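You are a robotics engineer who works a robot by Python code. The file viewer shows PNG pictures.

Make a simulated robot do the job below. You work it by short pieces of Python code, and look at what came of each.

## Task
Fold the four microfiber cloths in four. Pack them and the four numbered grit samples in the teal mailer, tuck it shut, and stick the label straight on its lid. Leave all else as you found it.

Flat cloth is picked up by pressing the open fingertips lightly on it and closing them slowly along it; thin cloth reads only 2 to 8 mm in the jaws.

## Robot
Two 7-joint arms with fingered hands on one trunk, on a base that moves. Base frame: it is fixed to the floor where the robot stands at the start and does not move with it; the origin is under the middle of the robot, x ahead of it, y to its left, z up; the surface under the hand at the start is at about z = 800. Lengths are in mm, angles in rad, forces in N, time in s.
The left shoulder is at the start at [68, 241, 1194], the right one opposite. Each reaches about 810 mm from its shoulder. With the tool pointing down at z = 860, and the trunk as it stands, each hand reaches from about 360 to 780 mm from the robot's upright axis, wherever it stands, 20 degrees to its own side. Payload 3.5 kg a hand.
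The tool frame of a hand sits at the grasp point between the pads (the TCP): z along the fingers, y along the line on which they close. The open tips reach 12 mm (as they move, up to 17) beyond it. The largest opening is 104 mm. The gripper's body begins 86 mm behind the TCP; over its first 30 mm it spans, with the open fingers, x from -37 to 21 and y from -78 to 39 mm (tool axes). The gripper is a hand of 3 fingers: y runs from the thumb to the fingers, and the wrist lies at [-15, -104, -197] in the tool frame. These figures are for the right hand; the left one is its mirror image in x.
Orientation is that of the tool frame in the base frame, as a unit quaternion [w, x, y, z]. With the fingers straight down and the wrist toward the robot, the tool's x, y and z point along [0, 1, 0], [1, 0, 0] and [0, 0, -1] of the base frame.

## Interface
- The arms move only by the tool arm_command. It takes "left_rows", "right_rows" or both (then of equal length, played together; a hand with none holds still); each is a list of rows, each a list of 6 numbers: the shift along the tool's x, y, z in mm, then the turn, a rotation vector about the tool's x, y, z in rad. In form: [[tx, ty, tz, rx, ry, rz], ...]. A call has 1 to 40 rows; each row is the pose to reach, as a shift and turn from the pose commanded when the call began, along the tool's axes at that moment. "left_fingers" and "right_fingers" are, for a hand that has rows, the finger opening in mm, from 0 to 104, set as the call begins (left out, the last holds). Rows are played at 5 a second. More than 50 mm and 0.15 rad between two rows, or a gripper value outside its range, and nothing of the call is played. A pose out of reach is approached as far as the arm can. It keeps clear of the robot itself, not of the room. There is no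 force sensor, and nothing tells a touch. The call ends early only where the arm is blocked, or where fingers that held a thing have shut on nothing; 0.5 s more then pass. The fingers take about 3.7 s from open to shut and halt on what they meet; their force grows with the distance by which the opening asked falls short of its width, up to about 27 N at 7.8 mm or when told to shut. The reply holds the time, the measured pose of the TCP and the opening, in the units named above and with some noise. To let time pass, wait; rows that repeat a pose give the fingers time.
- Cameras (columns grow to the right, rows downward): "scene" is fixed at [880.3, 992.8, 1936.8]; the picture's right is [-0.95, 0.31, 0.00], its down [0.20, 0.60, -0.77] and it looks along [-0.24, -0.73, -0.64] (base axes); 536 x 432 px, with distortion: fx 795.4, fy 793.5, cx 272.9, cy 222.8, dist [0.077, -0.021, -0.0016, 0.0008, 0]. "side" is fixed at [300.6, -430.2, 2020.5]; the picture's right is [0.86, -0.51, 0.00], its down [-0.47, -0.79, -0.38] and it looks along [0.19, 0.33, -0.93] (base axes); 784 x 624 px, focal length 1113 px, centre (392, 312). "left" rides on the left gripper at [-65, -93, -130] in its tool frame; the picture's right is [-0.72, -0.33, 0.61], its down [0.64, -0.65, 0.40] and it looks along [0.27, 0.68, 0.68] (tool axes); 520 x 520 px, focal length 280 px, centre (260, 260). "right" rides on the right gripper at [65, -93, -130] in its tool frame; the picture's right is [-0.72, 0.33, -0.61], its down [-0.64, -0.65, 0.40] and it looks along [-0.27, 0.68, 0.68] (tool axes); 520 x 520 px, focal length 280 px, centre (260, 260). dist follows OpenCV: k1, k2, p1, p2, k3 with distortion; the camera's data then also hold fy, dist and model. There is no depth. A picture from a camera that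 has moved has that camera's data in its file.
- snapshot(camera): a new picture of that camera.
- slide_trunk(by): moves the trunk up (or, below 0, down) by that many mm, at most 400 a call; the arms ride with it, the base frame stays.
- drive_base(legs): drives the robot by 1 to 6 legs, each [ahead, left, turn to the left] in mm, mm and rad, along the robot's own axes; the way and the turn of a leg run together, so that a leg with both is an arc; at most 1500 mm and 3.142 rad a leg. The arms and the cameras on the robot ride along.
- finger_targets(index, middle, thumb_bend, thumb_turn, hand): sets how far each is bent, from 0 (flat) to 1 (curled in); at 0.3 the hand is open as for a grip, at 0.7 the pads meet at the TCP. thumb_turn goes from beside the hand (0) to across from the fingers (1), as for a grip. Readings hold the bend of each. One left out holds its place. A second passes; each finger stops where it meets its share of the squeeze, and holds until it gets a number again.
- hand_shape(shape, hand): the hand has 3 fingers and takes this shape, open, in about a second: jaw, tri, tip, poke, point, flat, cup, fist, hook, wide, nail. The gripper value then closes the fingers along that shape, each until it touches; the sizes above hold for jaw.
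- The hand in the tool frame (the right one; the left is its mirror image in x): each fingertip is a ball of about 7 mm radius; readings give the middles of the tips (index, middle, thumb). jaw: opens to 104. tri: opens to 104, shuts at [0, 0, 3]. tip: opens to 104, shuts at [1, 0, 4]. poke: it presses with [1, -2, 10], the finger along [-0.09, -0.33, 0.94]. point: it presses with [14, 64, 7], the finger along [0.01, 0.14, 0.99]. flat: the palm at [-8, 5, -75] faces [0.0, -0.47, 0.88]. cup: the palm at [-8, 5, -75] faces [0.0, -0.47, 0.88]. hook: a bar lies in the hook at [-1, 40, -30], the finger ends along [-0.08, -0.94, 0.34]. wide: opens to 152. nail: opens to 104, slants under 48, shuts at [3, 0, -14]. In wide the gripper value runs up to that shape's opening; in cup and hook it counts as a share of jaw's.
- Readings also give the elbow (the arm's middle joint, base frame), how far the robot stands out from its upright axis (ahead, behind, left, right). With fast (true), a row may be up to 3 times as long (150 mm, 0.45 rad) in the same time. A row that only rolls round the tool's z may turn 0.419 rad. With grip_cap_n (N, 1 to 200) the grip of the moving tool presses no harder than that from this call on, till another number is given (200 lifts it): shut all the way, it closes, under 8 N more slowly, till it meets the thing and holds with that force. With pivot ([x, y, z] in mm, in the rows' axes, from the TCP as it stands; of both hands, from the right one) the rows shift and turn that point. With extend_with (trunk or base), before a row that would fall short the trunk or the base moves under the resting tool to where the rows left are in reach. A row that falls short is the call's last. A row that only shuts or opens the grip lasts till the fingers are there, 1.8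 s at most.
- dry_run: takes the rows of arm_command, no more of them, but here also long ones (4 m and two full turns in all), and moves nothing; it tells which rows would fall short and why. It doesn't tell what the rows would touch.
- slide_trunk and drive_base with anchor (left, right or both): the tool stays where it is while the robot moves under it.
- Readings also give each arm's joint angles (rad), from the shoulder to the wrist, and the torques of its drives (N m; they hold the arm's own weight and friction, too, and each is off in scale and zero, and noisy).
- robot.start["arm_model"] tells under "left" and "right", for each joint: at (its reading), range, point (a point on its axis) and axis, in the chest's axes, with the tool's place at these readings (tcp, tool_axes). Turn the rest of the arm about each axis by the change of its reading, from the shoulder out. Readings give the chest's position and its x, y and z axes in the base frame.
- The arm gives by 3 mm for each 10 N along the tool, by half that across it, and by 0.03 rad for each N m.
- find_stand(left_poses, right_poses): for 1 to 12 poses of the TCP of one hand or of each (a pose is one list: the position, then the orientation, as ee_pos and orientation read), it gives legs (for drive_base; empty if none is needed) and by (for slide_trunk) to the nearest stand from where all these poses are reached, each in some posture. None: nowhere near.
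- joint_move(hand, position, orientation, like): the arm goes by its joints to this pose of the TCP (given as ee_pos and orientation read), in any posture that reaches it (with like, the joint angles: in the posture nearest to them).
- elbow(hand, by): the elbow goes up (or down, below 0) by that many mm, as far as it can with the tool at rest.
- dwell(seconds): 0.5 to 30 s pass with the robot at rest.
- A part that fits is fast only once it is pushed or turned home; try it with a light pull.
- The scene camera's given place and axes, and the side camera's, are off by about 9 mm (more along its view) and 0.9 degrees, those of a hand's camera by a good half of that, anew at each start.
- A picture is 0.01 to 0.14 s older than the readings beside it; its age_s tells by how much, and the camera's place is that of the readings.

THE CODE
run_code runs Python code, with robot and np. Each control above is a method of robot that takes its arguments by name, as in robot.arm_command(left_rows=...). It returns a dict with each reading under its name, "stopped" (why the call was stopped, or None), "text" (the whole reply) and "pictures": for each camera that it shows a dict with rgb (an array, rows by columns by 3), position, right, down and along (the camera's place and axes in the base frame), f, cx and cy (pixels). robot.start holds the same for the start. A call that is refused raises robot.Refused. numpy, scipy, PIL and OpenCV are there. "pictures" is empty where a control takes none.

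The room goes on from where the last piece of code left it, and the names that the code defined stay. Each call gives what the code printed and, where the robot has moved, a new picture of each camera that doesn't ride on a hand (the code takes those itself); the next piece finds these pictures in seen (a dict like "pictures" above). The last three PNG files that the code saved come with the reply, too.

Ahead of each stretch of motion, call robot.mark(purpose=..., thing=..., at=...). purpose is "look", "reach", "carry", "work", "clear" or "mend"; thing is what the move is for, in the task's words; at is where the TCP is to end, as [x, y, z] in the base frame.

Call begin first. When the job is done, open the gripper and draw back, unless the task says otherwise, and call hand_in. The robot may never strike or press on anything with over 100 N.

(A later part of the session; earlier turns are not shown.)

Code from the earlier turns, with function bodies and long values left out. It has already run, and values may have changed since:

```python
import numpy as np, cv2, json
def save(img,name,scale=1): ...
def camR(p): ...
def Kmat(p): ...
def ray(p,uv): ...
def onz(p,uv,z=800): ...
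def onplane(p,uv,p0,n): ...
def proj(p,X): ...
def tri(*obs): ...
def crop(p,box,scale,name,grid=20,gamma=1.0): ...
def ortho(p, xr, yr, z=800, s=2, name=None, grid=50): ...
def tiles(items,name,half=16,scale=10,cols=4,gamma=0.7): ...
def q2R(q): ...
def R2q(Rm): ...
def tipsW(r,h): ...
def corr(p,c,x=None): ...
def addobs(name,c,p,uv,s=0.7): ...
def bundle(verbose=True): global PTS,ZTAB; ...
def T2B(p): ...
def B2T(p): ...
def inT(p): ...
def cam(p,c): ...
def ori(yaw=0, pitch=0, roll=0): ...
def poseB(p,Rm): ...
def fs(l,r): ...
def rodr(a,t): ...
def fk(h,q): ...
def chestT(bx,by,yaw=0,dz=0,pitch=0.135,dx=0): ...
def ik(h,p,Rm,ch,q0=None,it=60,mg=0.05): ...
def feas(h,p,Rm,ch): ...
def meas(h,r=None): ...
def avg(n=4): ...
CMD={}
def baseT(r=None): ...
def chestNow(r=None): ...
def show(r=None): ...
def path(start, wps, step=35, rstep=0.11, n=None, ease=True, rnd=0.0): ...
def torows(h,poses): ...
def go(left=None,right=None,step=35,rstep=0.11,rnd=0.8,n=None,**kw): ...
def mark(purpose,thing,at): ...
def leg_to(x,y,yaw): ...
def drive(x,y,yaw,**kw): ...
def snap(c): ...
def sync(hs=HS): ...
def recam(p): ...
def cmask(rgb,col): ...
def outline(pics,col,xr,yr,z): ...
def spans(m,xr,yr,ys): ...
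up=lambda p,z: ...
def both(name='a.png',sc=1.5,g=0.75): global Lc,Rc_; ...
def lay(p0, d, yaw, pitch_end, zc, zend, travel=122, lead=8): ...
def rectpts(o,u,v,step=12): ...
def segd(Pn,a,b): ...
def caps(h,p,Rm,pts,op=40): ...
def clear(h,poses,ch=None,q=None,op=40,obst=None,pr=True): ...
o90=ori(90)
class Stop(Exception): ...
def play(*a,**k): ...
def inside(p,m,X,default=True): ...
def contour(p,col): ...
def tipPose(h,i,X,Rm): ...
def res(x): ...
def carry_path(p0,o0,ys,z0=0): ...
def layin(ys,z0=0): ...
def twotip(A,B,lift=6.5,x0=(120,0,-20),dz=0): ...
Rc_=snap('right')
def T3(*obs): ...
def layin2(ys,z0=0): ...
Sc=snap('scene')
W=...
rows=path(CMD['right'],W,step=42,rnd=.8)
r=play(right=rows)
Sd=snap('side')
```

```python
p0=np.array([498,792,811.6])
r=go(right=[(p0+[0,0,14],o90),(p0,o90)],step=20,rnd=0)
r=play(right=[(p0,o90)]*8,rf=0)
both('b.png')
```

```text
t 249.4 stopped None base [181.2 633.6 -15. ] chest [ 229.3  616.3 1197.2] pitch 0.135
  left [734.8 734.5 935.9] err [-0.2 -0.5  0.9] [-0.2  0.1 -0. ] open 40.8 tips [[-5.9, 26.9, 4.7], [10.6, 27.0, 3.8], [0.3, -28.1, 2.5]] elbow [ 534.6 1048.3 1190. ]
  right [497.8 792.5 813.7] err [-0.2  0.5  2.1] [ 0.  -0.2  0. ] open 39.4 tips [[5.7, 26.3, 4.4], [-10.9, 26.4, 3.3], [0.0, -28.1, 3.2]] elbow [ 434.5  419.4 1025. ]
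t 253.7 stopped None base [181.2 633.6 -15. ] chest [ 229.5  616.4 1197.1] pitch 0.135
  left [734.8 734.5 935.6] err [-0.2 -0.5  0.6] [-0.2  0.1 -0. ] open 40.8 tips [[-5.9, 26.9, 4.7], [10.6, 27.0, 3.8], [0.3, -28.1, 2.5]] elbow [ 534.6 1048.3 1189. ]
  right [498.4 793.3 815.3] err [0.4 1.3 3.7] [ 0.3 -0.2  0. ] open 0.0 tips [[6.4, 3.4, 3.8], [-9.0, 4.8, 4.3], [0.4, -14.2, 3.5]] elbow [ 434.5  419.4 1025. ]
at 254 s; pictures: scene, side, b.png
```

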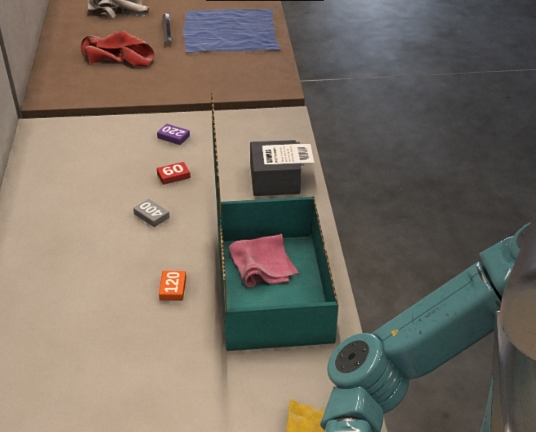

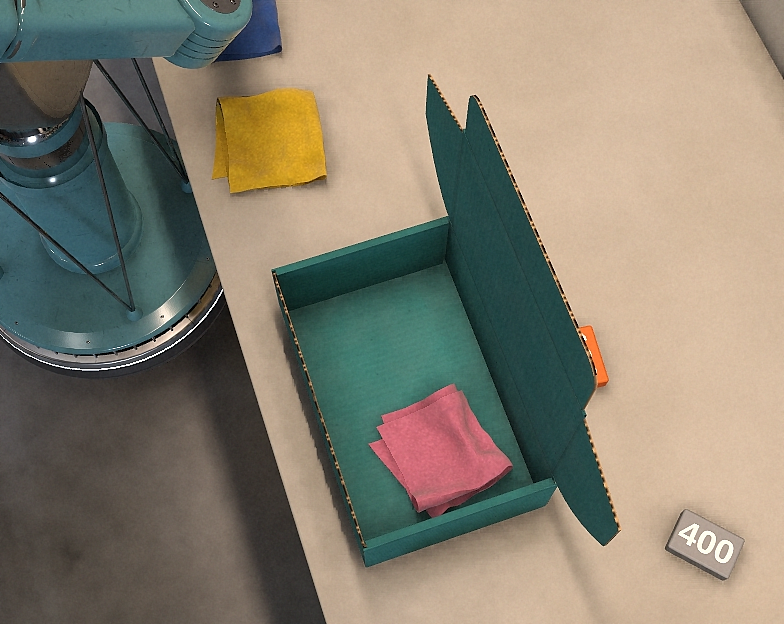

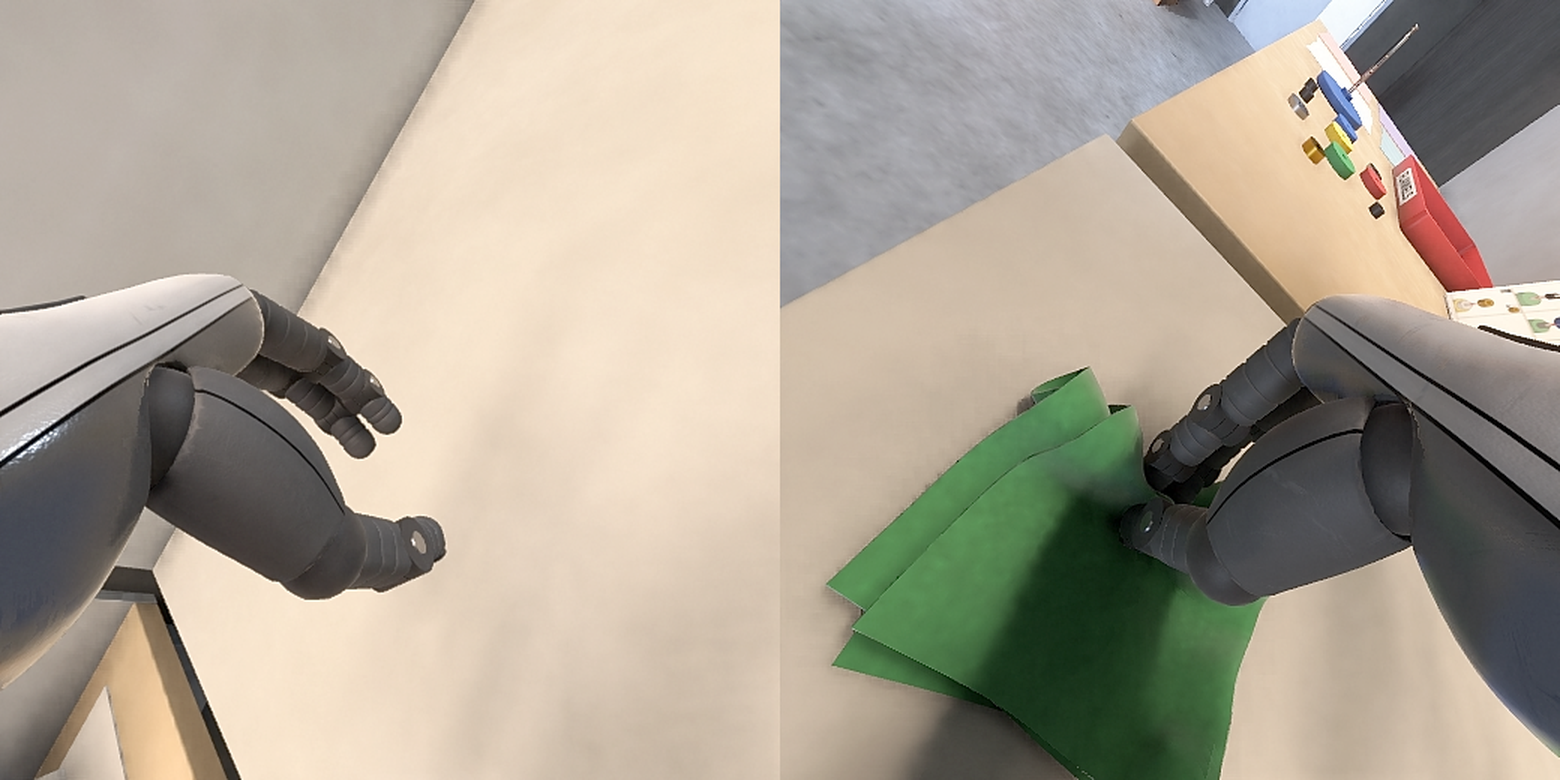

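```python
mark('carry','green cloth',(570,67,816))
W=[(p0+[0,-3,40],o90),(p0+[0,-25,125],o90),(np.array([500,620,1000.]),ori(80)),(np.array([500,380,1040.]),ori(50)),(np.array([503,200,1058.]),ori(18)),(np.array([503,95,1052.]),ori(2)),(np.array([502,67,1020.]),ori(0))]
rows=path(CMD['right'],W,step=36,rnd=.8)
print(len(rows)); print(clear('right',rows[::2],op=0)[0])
r=play(right=rows)
both('b.png')
Sc=snap('scene'); Sd=snap('side')
crop(Sc,(240,160,370,310),7,'c1.png')
```

```text
26
right clear {'lid': (88, 'palm', 11), 'walls': (128, 'thumb', 12), 'disp': (381, 'fing', 12)} ikerr 0.2
{'lid': (88, 'palm', 11), 'walls': (128, 'thumb', 12), 'disp': (381, 'fing', 12)}
t 259.5 stopped None base [181.2 633.6 -15. ] chest [ 229.7  616.6 1197.5] pitch 0.135
  left [735.  734.6 935.4] err [ 0.  -0.4  0.4] [-0.2  0.1 -0. ] open 40.8 tips [[-5.9, 26.9, 4.7], [10.6, 27.0, 3.8], [0.3, -28.1, 2.5]] elbow [ 534.6 1048.3 1190. ]
  right [ 501.5   66.8 1020.6] err [-0.5 -0.2  0.6] [-0.3 -0.4 -0. ] open 0.0 tips [[6.9, 0.8, 3.3], [-11.4, 3.9, 5.4], [-5.2, -13.6, 3.1]] elbow [ 117.8   84.1 1206. ]
at 260 s; pictures: scene, side, b.png, c1.png
```

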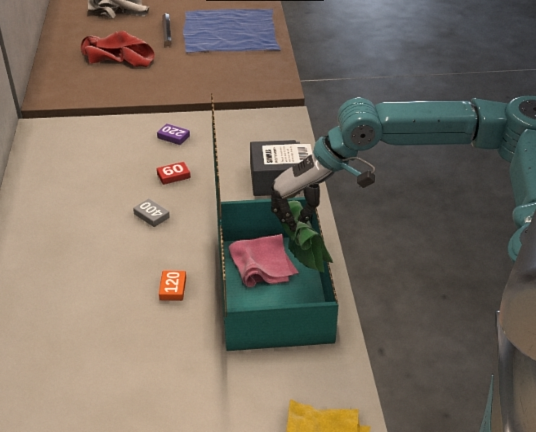

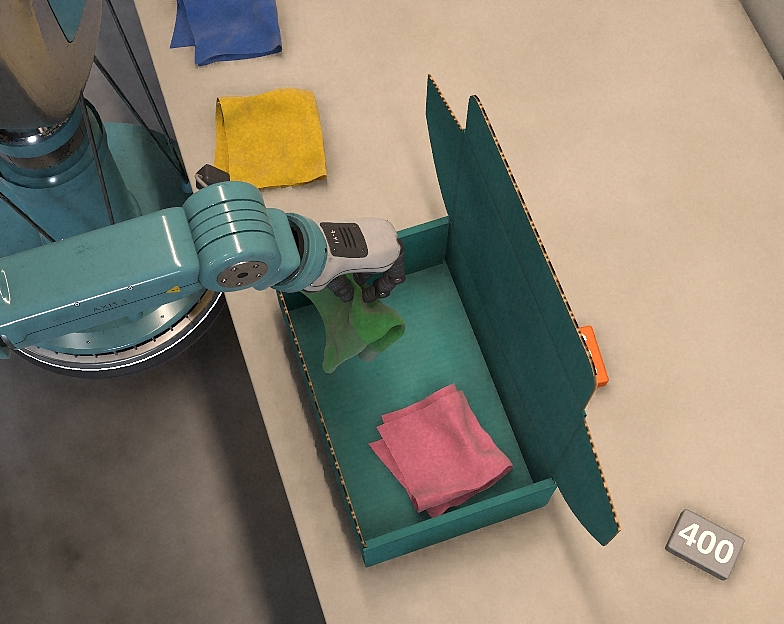

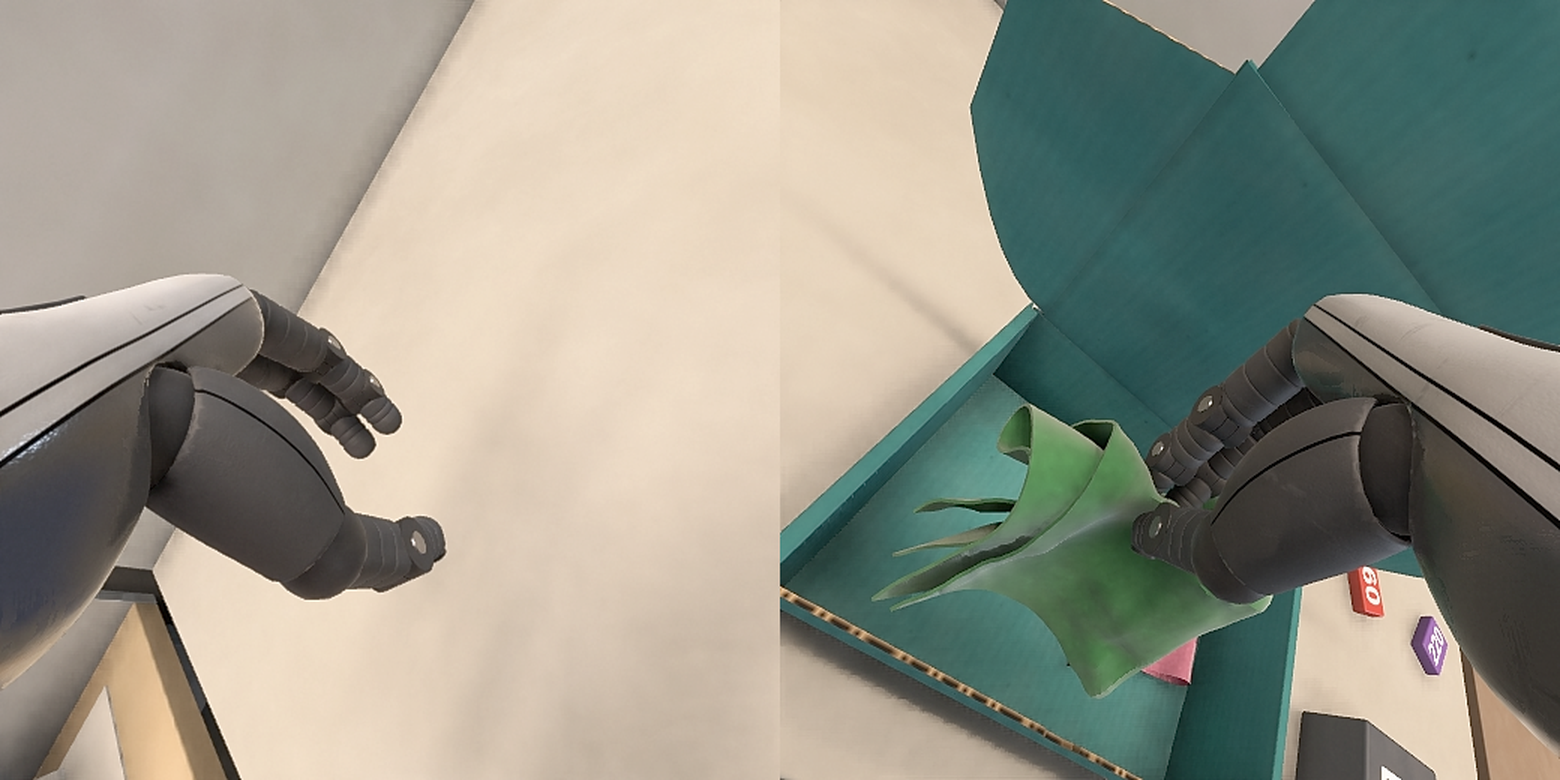

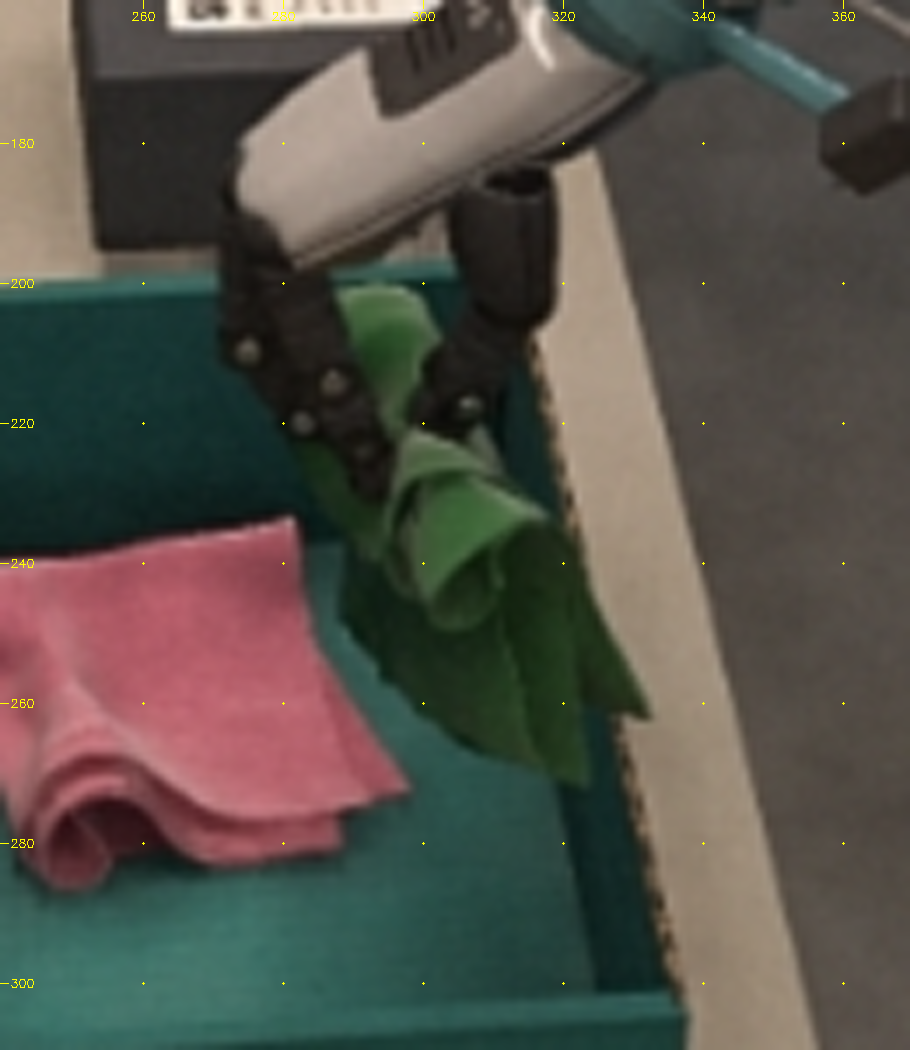

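```python
print(tri((Sc,(332,262)),(Rc_,(62,400))), tri((Sc,(316,269)),(Rc_,(91,340))), tri((Sc,(323,271)),(Rc_,(75,369))))
def layin3(ys,z0=0):
    return [(np.array([502,ys,970.+z0]),ori(0)),(np.array([500,ys,925.+z0]),ori(0)),(np.array([507,ys,903.+z0]),ori(0)),
            (np.array([529,ys,878.+z0]),ori(0,2)),(np.array([553,ys,851.+z0*.9]),ori(0,4)),(np.array([570,ys,832.+z0*.8]),ori(0,4)),(np.array([574,ys,822.+z0*.7]),ori(0,3))]
r=go(right=layin3(66),step=18,rnd=.6)
Sc=snap('scene'); Rc_=snap('right')
ortho(Rc_,(430,640),(-40,170),z=808,s=4,name='o1.png')
ortho(Sc,(430,640),(-40,170),z=808,s=4,name='o2.png')
```

```text
(array([436.7, 119.6, 970.2]), [0.9, 0.9]) (array([466.7, 127.7, 963. ]), [0.6, 0.6]) (array([452.9, 123.7, 953.2]), [0.7, 0.7])
t 263.1 stopped None base [181.2 633.6 -15. ] chest [ 229.7  616.6 1197.2] pitch 0.135
  left [735.  734.6 935.5] err [ 0.  -0.4  0.5] [-0.2  0.1 -0. ] open 40.8 tips [[-5.9, 26.9, 4.7], [10.6, 27.0, 3.8], [0.3, -28.1, 2.5]] elbow [ 534.6 1048.3 1190. ]
  right [574.1  66.3 823.4] err [0.1 0.3 1.4] [-0.1 -0.2  0.2] open 0.0 tips [[6.9, 0.8, 3.3], [-11.4, 3.9, 5.4], [-5.2, -13.6, 3.1]] elbow [ 205.8   83.9 1129. ]
at 263 s; pictures: scene, side, o1.png, o2.png
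```

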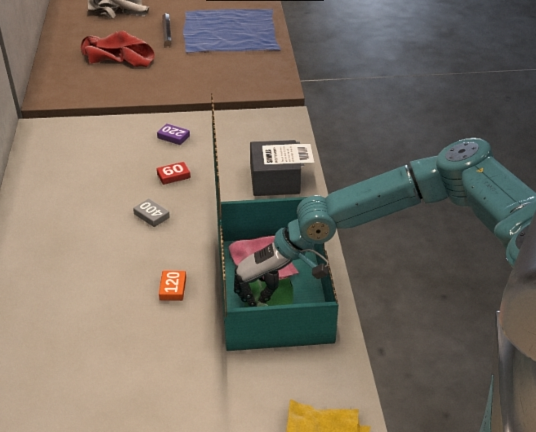

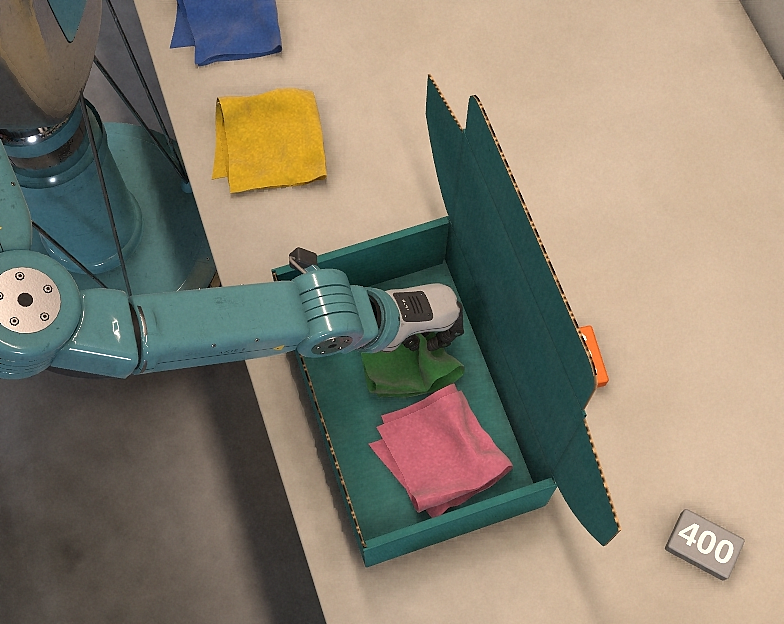

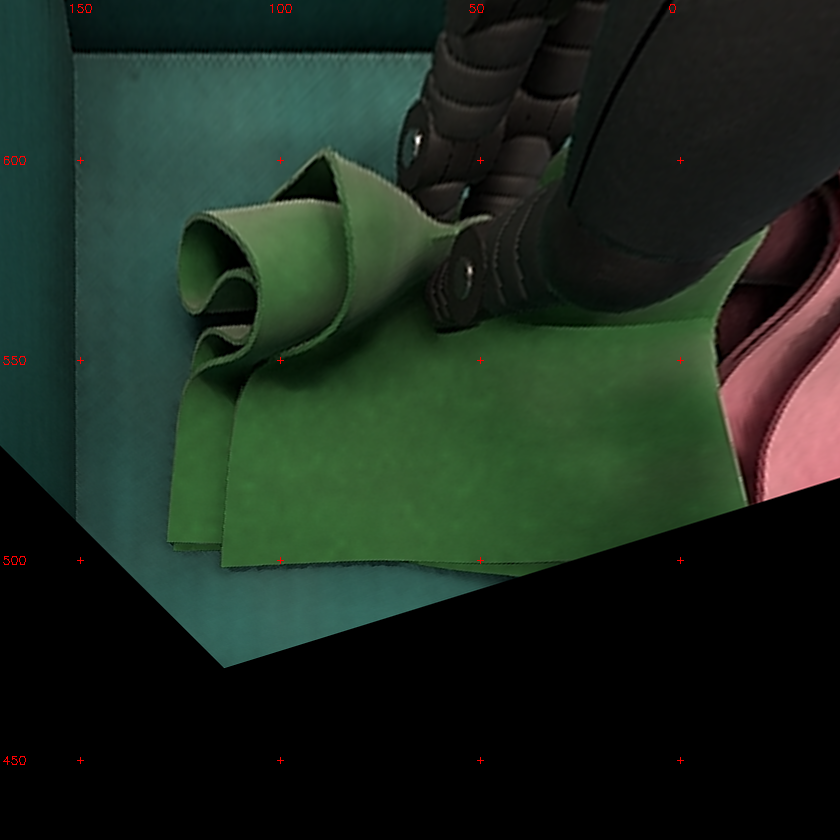

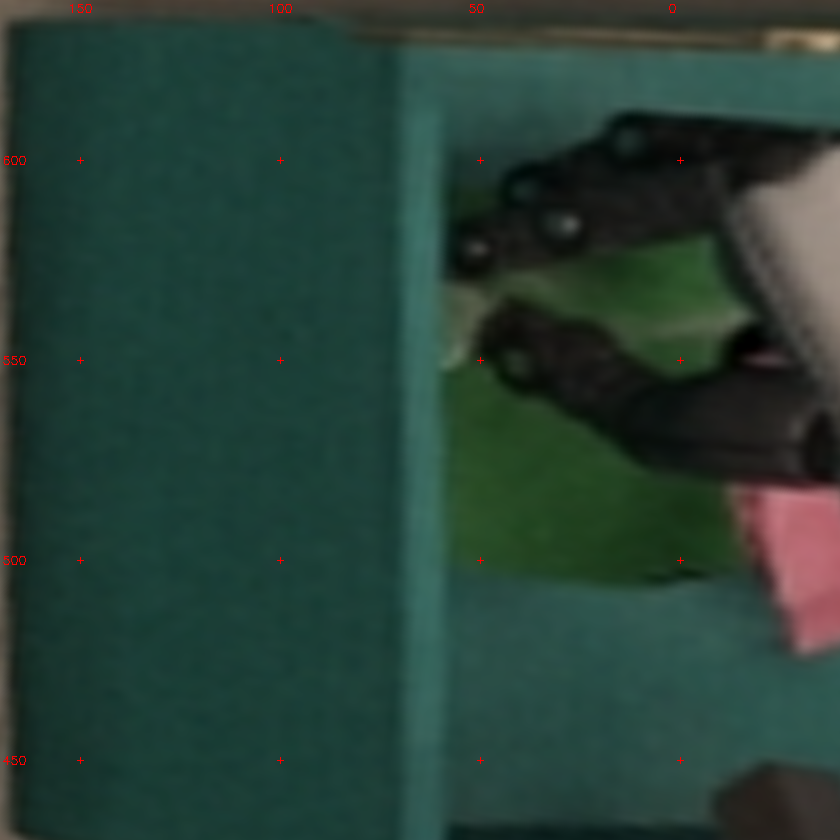

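```python
P=(np.array([564,66,815.5]),ori(0,0))
print(clear('right',[P],op=48)[0])
r=go(right=[P],n=3)
mark('clear','green cloth',(540,70,930))
r=play(right=[P]*8+path(P,[(np.array([560,66,850.]),ori(0,1))],n=3),rf=48)
Sc=snap('scene'); Rc_=snap('right')
ortho(Rc_,(430,640),(-40,170),z=808,s=4,name='o1.png')
```

```text
right clear {'lid': (4, 'fing2', 0), 'walls': (22, 'cam', 0), 'disp': (309, 'wrist', 0)} ikerr 0.0
{'lid': (4, 'fing2', 0), 'walls': (22, 'cam', 0), 'disp': (309, 'wrist', 0)}
t 264.1 stopped None base [181.2 633.6 -15. ] chest [ 229.8  616.9 1197.2] pitch 0.135
  left [735.1 734.9 935.2] err [ 0.1 -0.1  0.2] [-0.2  0.1 -0. ] open 40.8 tips [[-5.9, 26.9, 4.7], [10.6, 27.0, 3.8], [0.3, -28.1, 2.5]] elbow [ 534.6 1048.3 1190. ]
  right [565.8  65.6 819.6] err [ 1.8 -0.4  4.1] [-0.4 -0.3 -0.2] open 0.0 tips [[6.9, 0.8, 3.3], [-11.4, 3.9, 5.4], [-5.2, -13.6, 3.1]] elbow [ 205.8   83.9 1130. ]
t 268.0 stopped None base [181.2 633.6 -15. ] chest [ 229.8  616.6 1197.2] pitch 0.135
  left [735.  734.6 935.4] err [ 0.  -0.4  0.4] [-0.2  0.1 -0. ] open 40.8 tips [[-5.9, 26.9, 4.7], [10.6, 27.0, 3.8], [0.3, -28.1, 2.5]] elbow [ 534.6 1048.3 1190. ]
  right [559.8  66.1 850.9] err [-0.2  0.1  0.9] [-0.1  0.1 -0. ] open 44.4 tips [[5.9, 30.5, 3.7], [-10.6, 31.8, 3.7], [0.4, -31.3, 3.0]] elbow [ 191.2   80.7 1144. ]
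at 268 s; pictures: scene, side, o1.png
```

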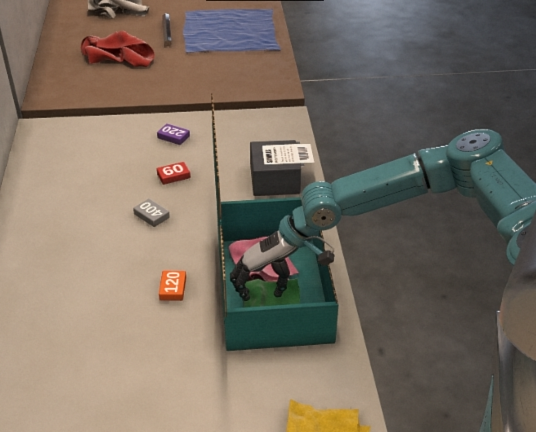

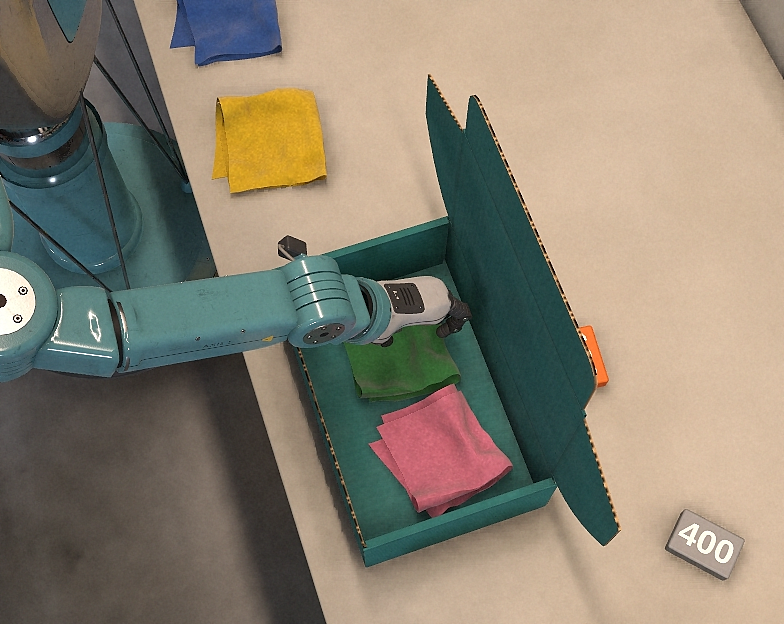

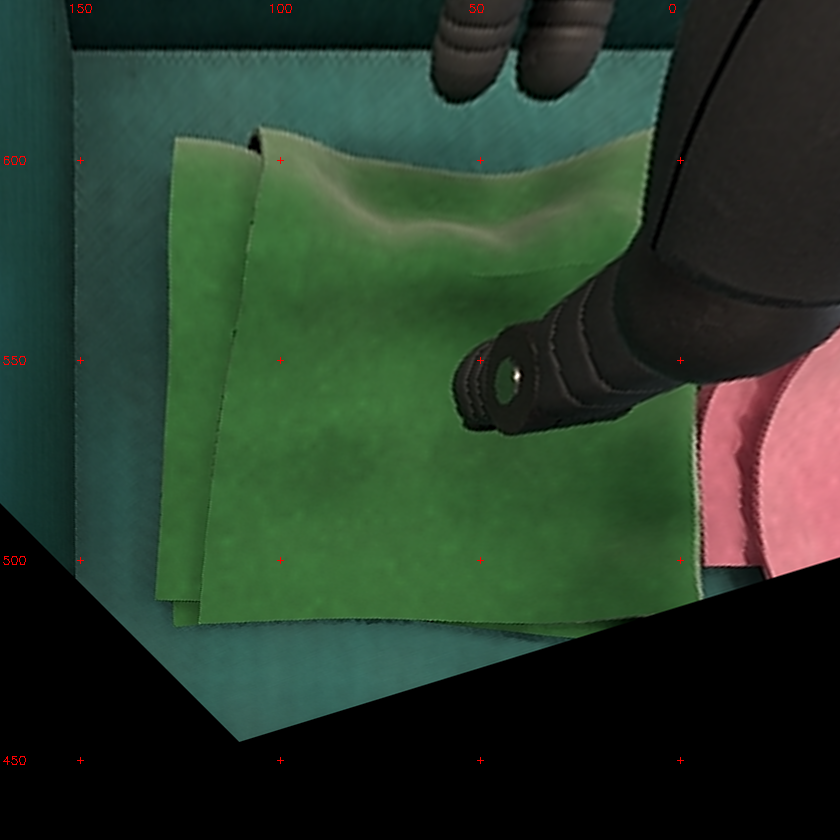

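```python
mark('reach','blue cloth',(490,600,811.6))
o82=ori(82)
W=[(np.array([540,70,925.]),ori(3,1)),(np.array([512,130,965.]),ori(20)),(np.array([497,300,955.]),ori(52)),(np.array([490,500,915.]),ori(78)),(np.array([489,592,875.]),o82)]
rows=path(CMD['right'],W,step=42,rnd=.8)
print(len(rows)); print(clear('right',rows[::2],op=44)[0])
r=play(right=rows,rf=40)
both('b.png')
ortho(Rc_,(380,600),(470,680),z=808,s=4,name='o1.png')
```

```text
19
right clear {'lid': (16, 'fing2', 0), 'walls': (40, 'fing', 2), 'disp': (325, 'wrist', 0)} ikerr 0.2
{'lid': (16, 'fing2', 0), 'walls': (40, 'fing', 2), 'disp': (325, 'wrist', 0)}
t 272.3 stopped None base [181.2 633.6 -15. ] chest [ 229.8  616.4 1196.9] pitch 0.135
  left [735.  734.5 935.5] err [-0.  -0.5  0.5] [-0.2  0.1 -0. ] open 40.8 tips [[-5.9, 26.9, 4.7], [10.6, 27.0, 3.8], [0.3, -28.1, 2.5]] elbow [ 534.6 1048.3 1189. ]
  right [488.9 591.9 874.5] err [-0.1 -0.1 -0.5] [-0.2 -0.1 -0.1] open 40.3 tips [[6.2, 27.8, 4.3], [-10.6, 27.1, 3.9], [0.3, -27.7, 2.8]] elbow [ 403.1  221.1 1052. ]
at 272 s; pictures: scene, side, b.png, o1.png
```

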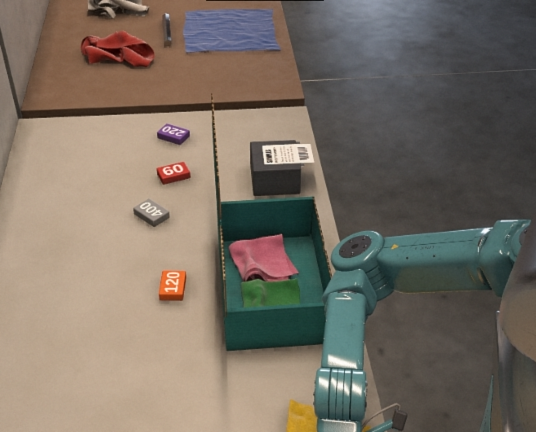

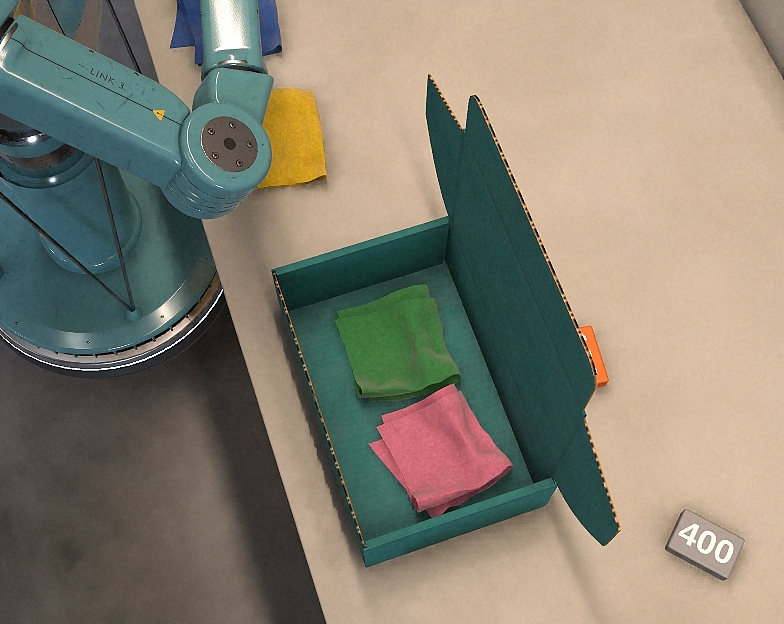

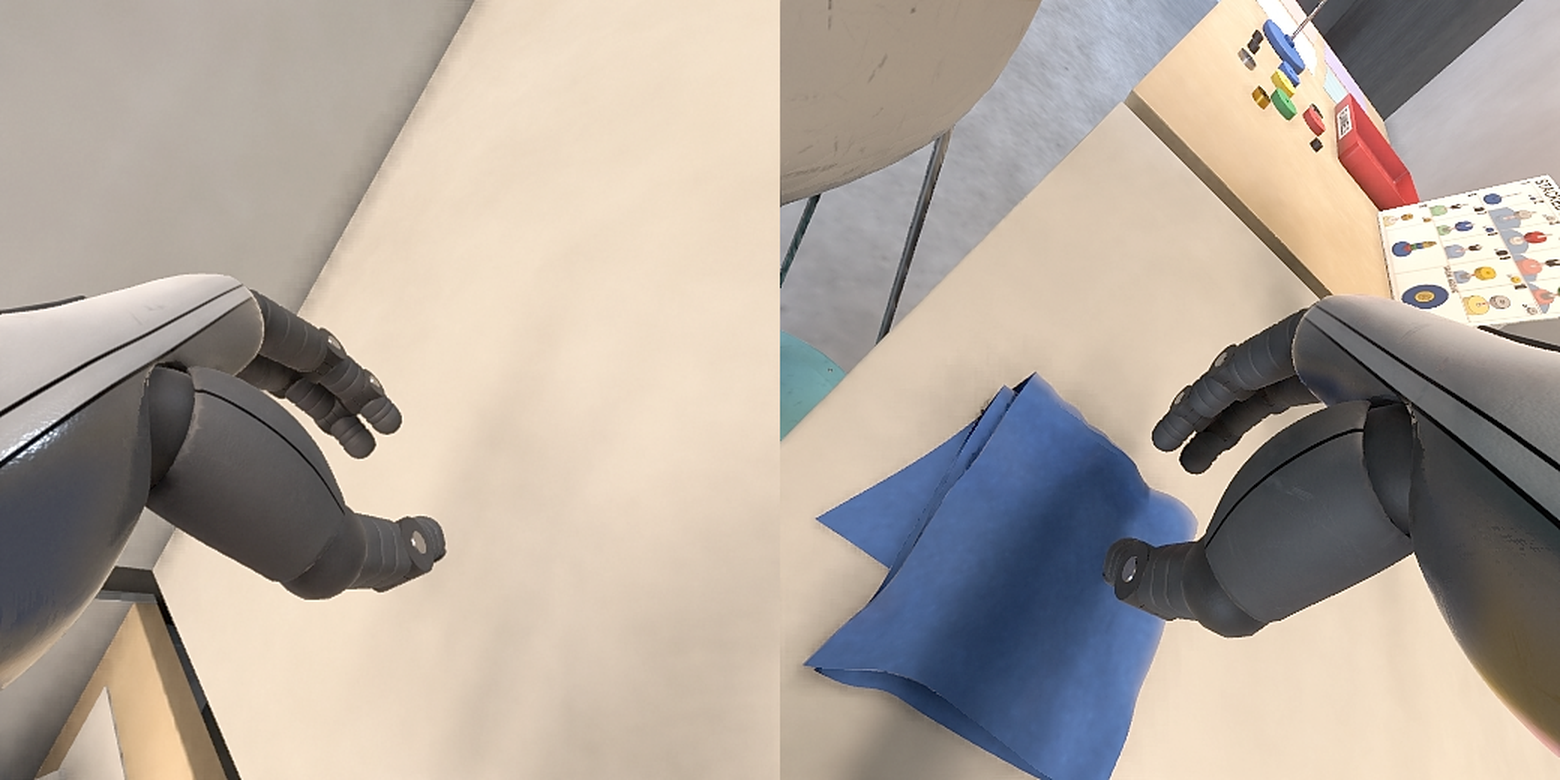

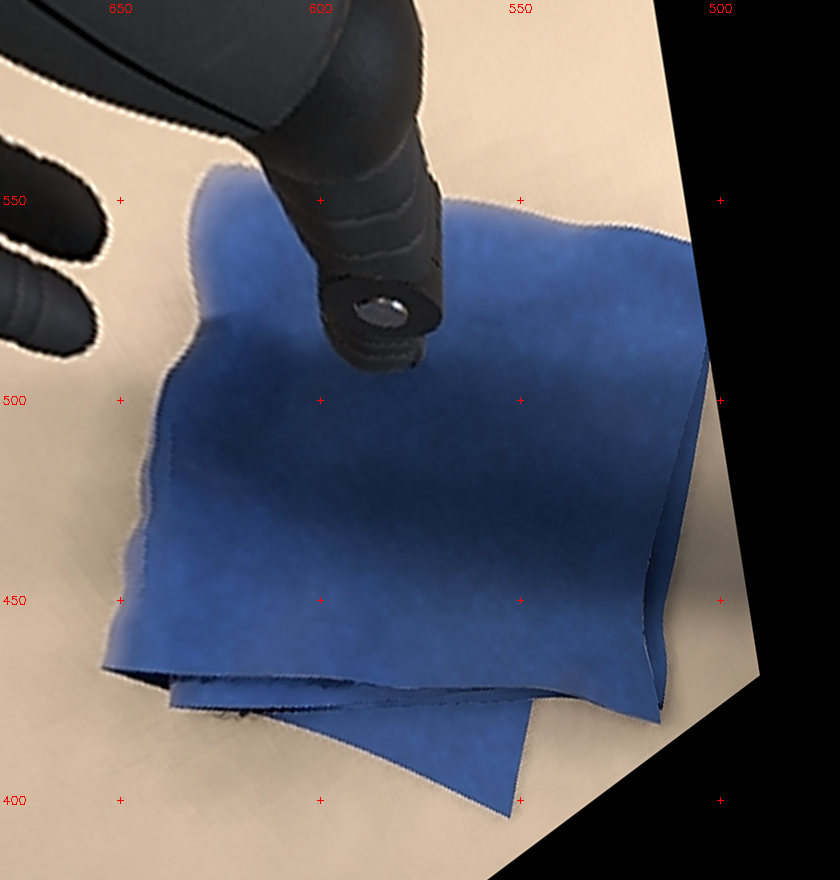

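```python
p0=np.array([487,603,811.6]); o80=ori(80)
r=go(right=[(p0+[0,0,14],o80),(p0,o80)],step=20,rnd=0)
r=play(right=[(p0,o80)]*8,rf=0)
both('b.png')
ortho(Rc_,(380,600),(470,680),z=808,s=4,name='o1.png')
```

```text
t 273.7 stopped None base [181.2 633.6 -15. ] chest [ 229.5  616.5 1197. ] pitch 0.135
  left [734.7 734.6 935.7] err [-0.3 -0.4  0.7] [-0.2  0.1 -0. ] open 40.8 tips [[-5.9, 26.9, 4.7], [10.6, 27.0, 3.8], [0.3, -28.1, 2.5]] elbow [ 534.6 1048.3 1189. ]
  right [487.4 603.4 813.3] err [0.4 0.4 1.7] [-0.2 -0.1  0.1] open 40.8 tips [[6.2, 27.8, 4.3], [-10.6, 27.1, 3.9], [0.3, -27.7, 2.8]] elbow [ 388.7  235.4 1020. ]
t 277.4 stopped None base [181.2 633.6 -15. ] chest [ 229.6  616.5 1196.9] pitch 0.135
  left [734.8 734.6 935.5] err [-0.2 -0.4  0.5] [-0.2  0.1 -0. ] open 40.8 tips [[-5.9, 26.9, 4.7], [10.6, 27.0, 3.8], [0.3, -28.1, 2.5]] elbow [ 534.6 1048.3 1189. ]
  right [487.9 603.6 813.6] err [0.9 0.6 2. ] [-0.2 -0.2  0.1] open 0.0 tips [[5.7, -1.0, 2.7], [-11.3, -1.2, 3.3], [-0.2, -16.0, 2.9]] elbow [ 389.7  235.6 1020. ]
at 277 s; pictures: scene, side, b.png, o1.png
```

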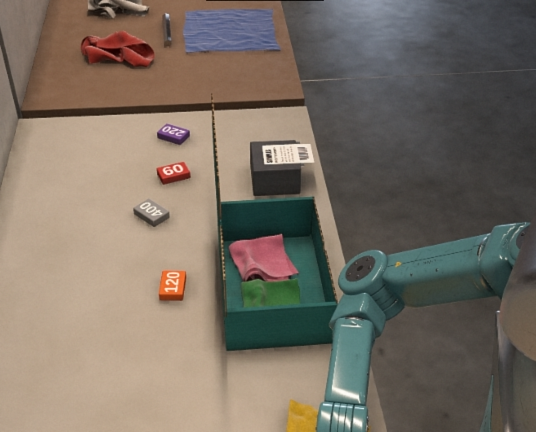

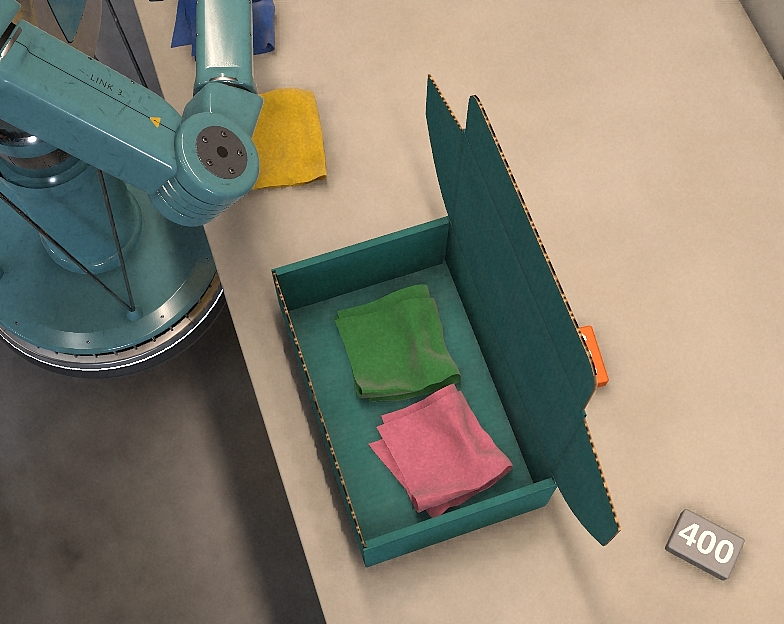

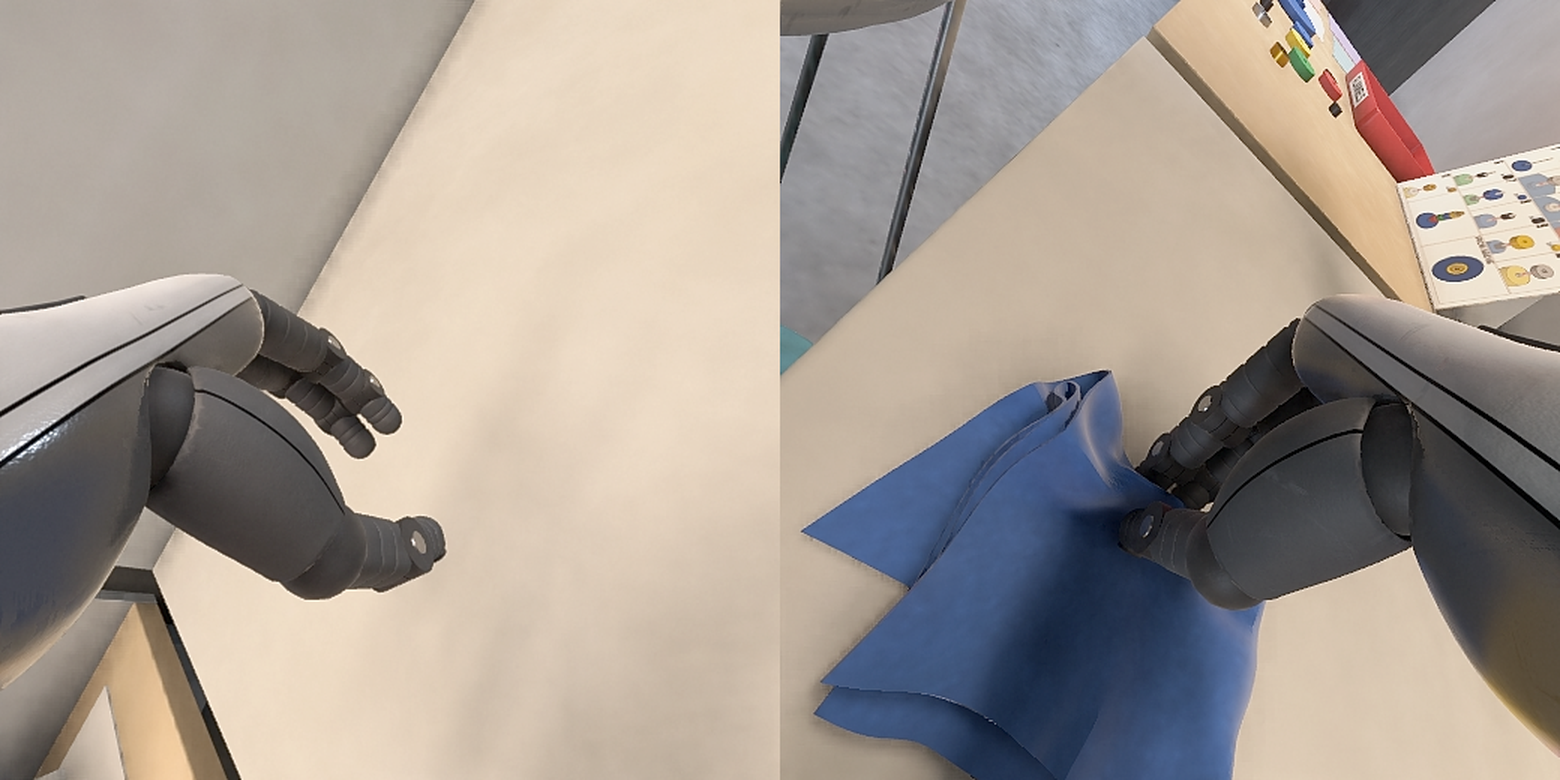

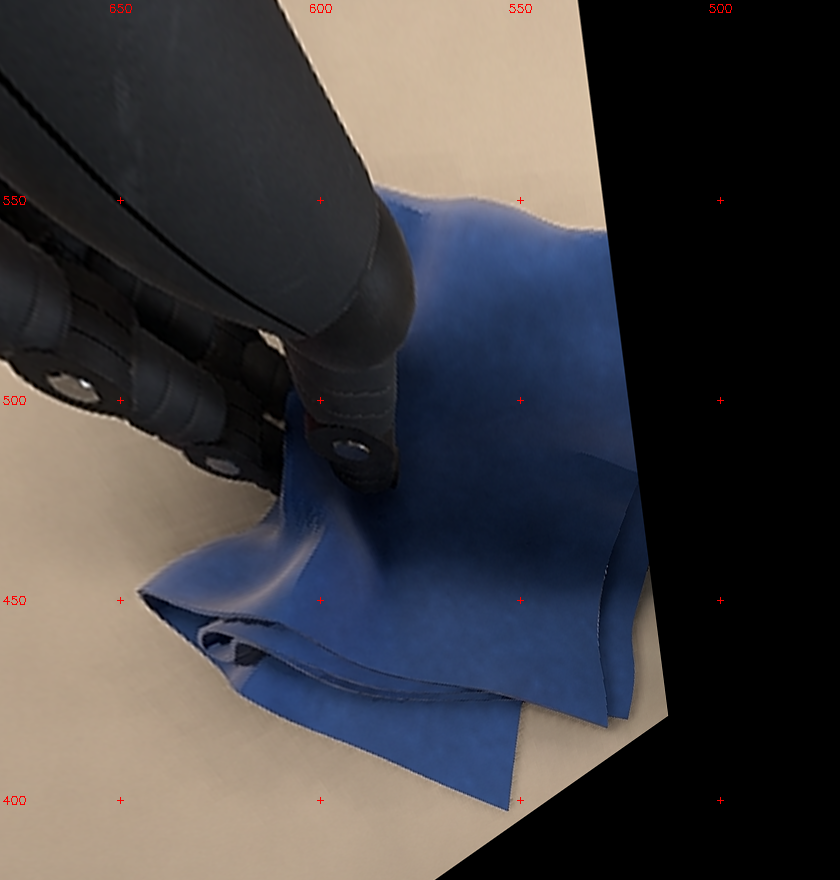

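```python
mark('carry','blue cloth',(570,-65,830))
r=go(right=[(p0+[0,-3,40],o80),(p0+[0,-18,95],o80)],step=22)
both('b.png')
Sd=snap('side'); crop(Sd,(140,0,340,120),5,'c1.png')
```

```text
t 279.1 stopped None base [181.2 633.6 -15. ] chest [ 229.8  616.5 1197.1] pitch 0.135
  left [735.  734.6 935.4] err [ 0.  -0.4  0.4] [-0.2  0.1 -0. ] open 40.8 tips [[-5.9, 26.9, 4.7], [10.6, 27.0, 3.8], [0.3, -28.1, 2.5]] elbow [ 534.6 1048.3 1190. ]
  right [487.1 584.6 906.1] err [ 0.1 -0.4 -0.5] [-0.2 -0.1  0.1] open 0.0 tips [[5.7, -1.0, 2.7], [-11.9, 0.7, 4.5], [-0.2, -16.0, 2.9]] elbow [ 405.8  213.5 1067. ]
at 280 s; pictures: scene, side, b.png, c1.png
```

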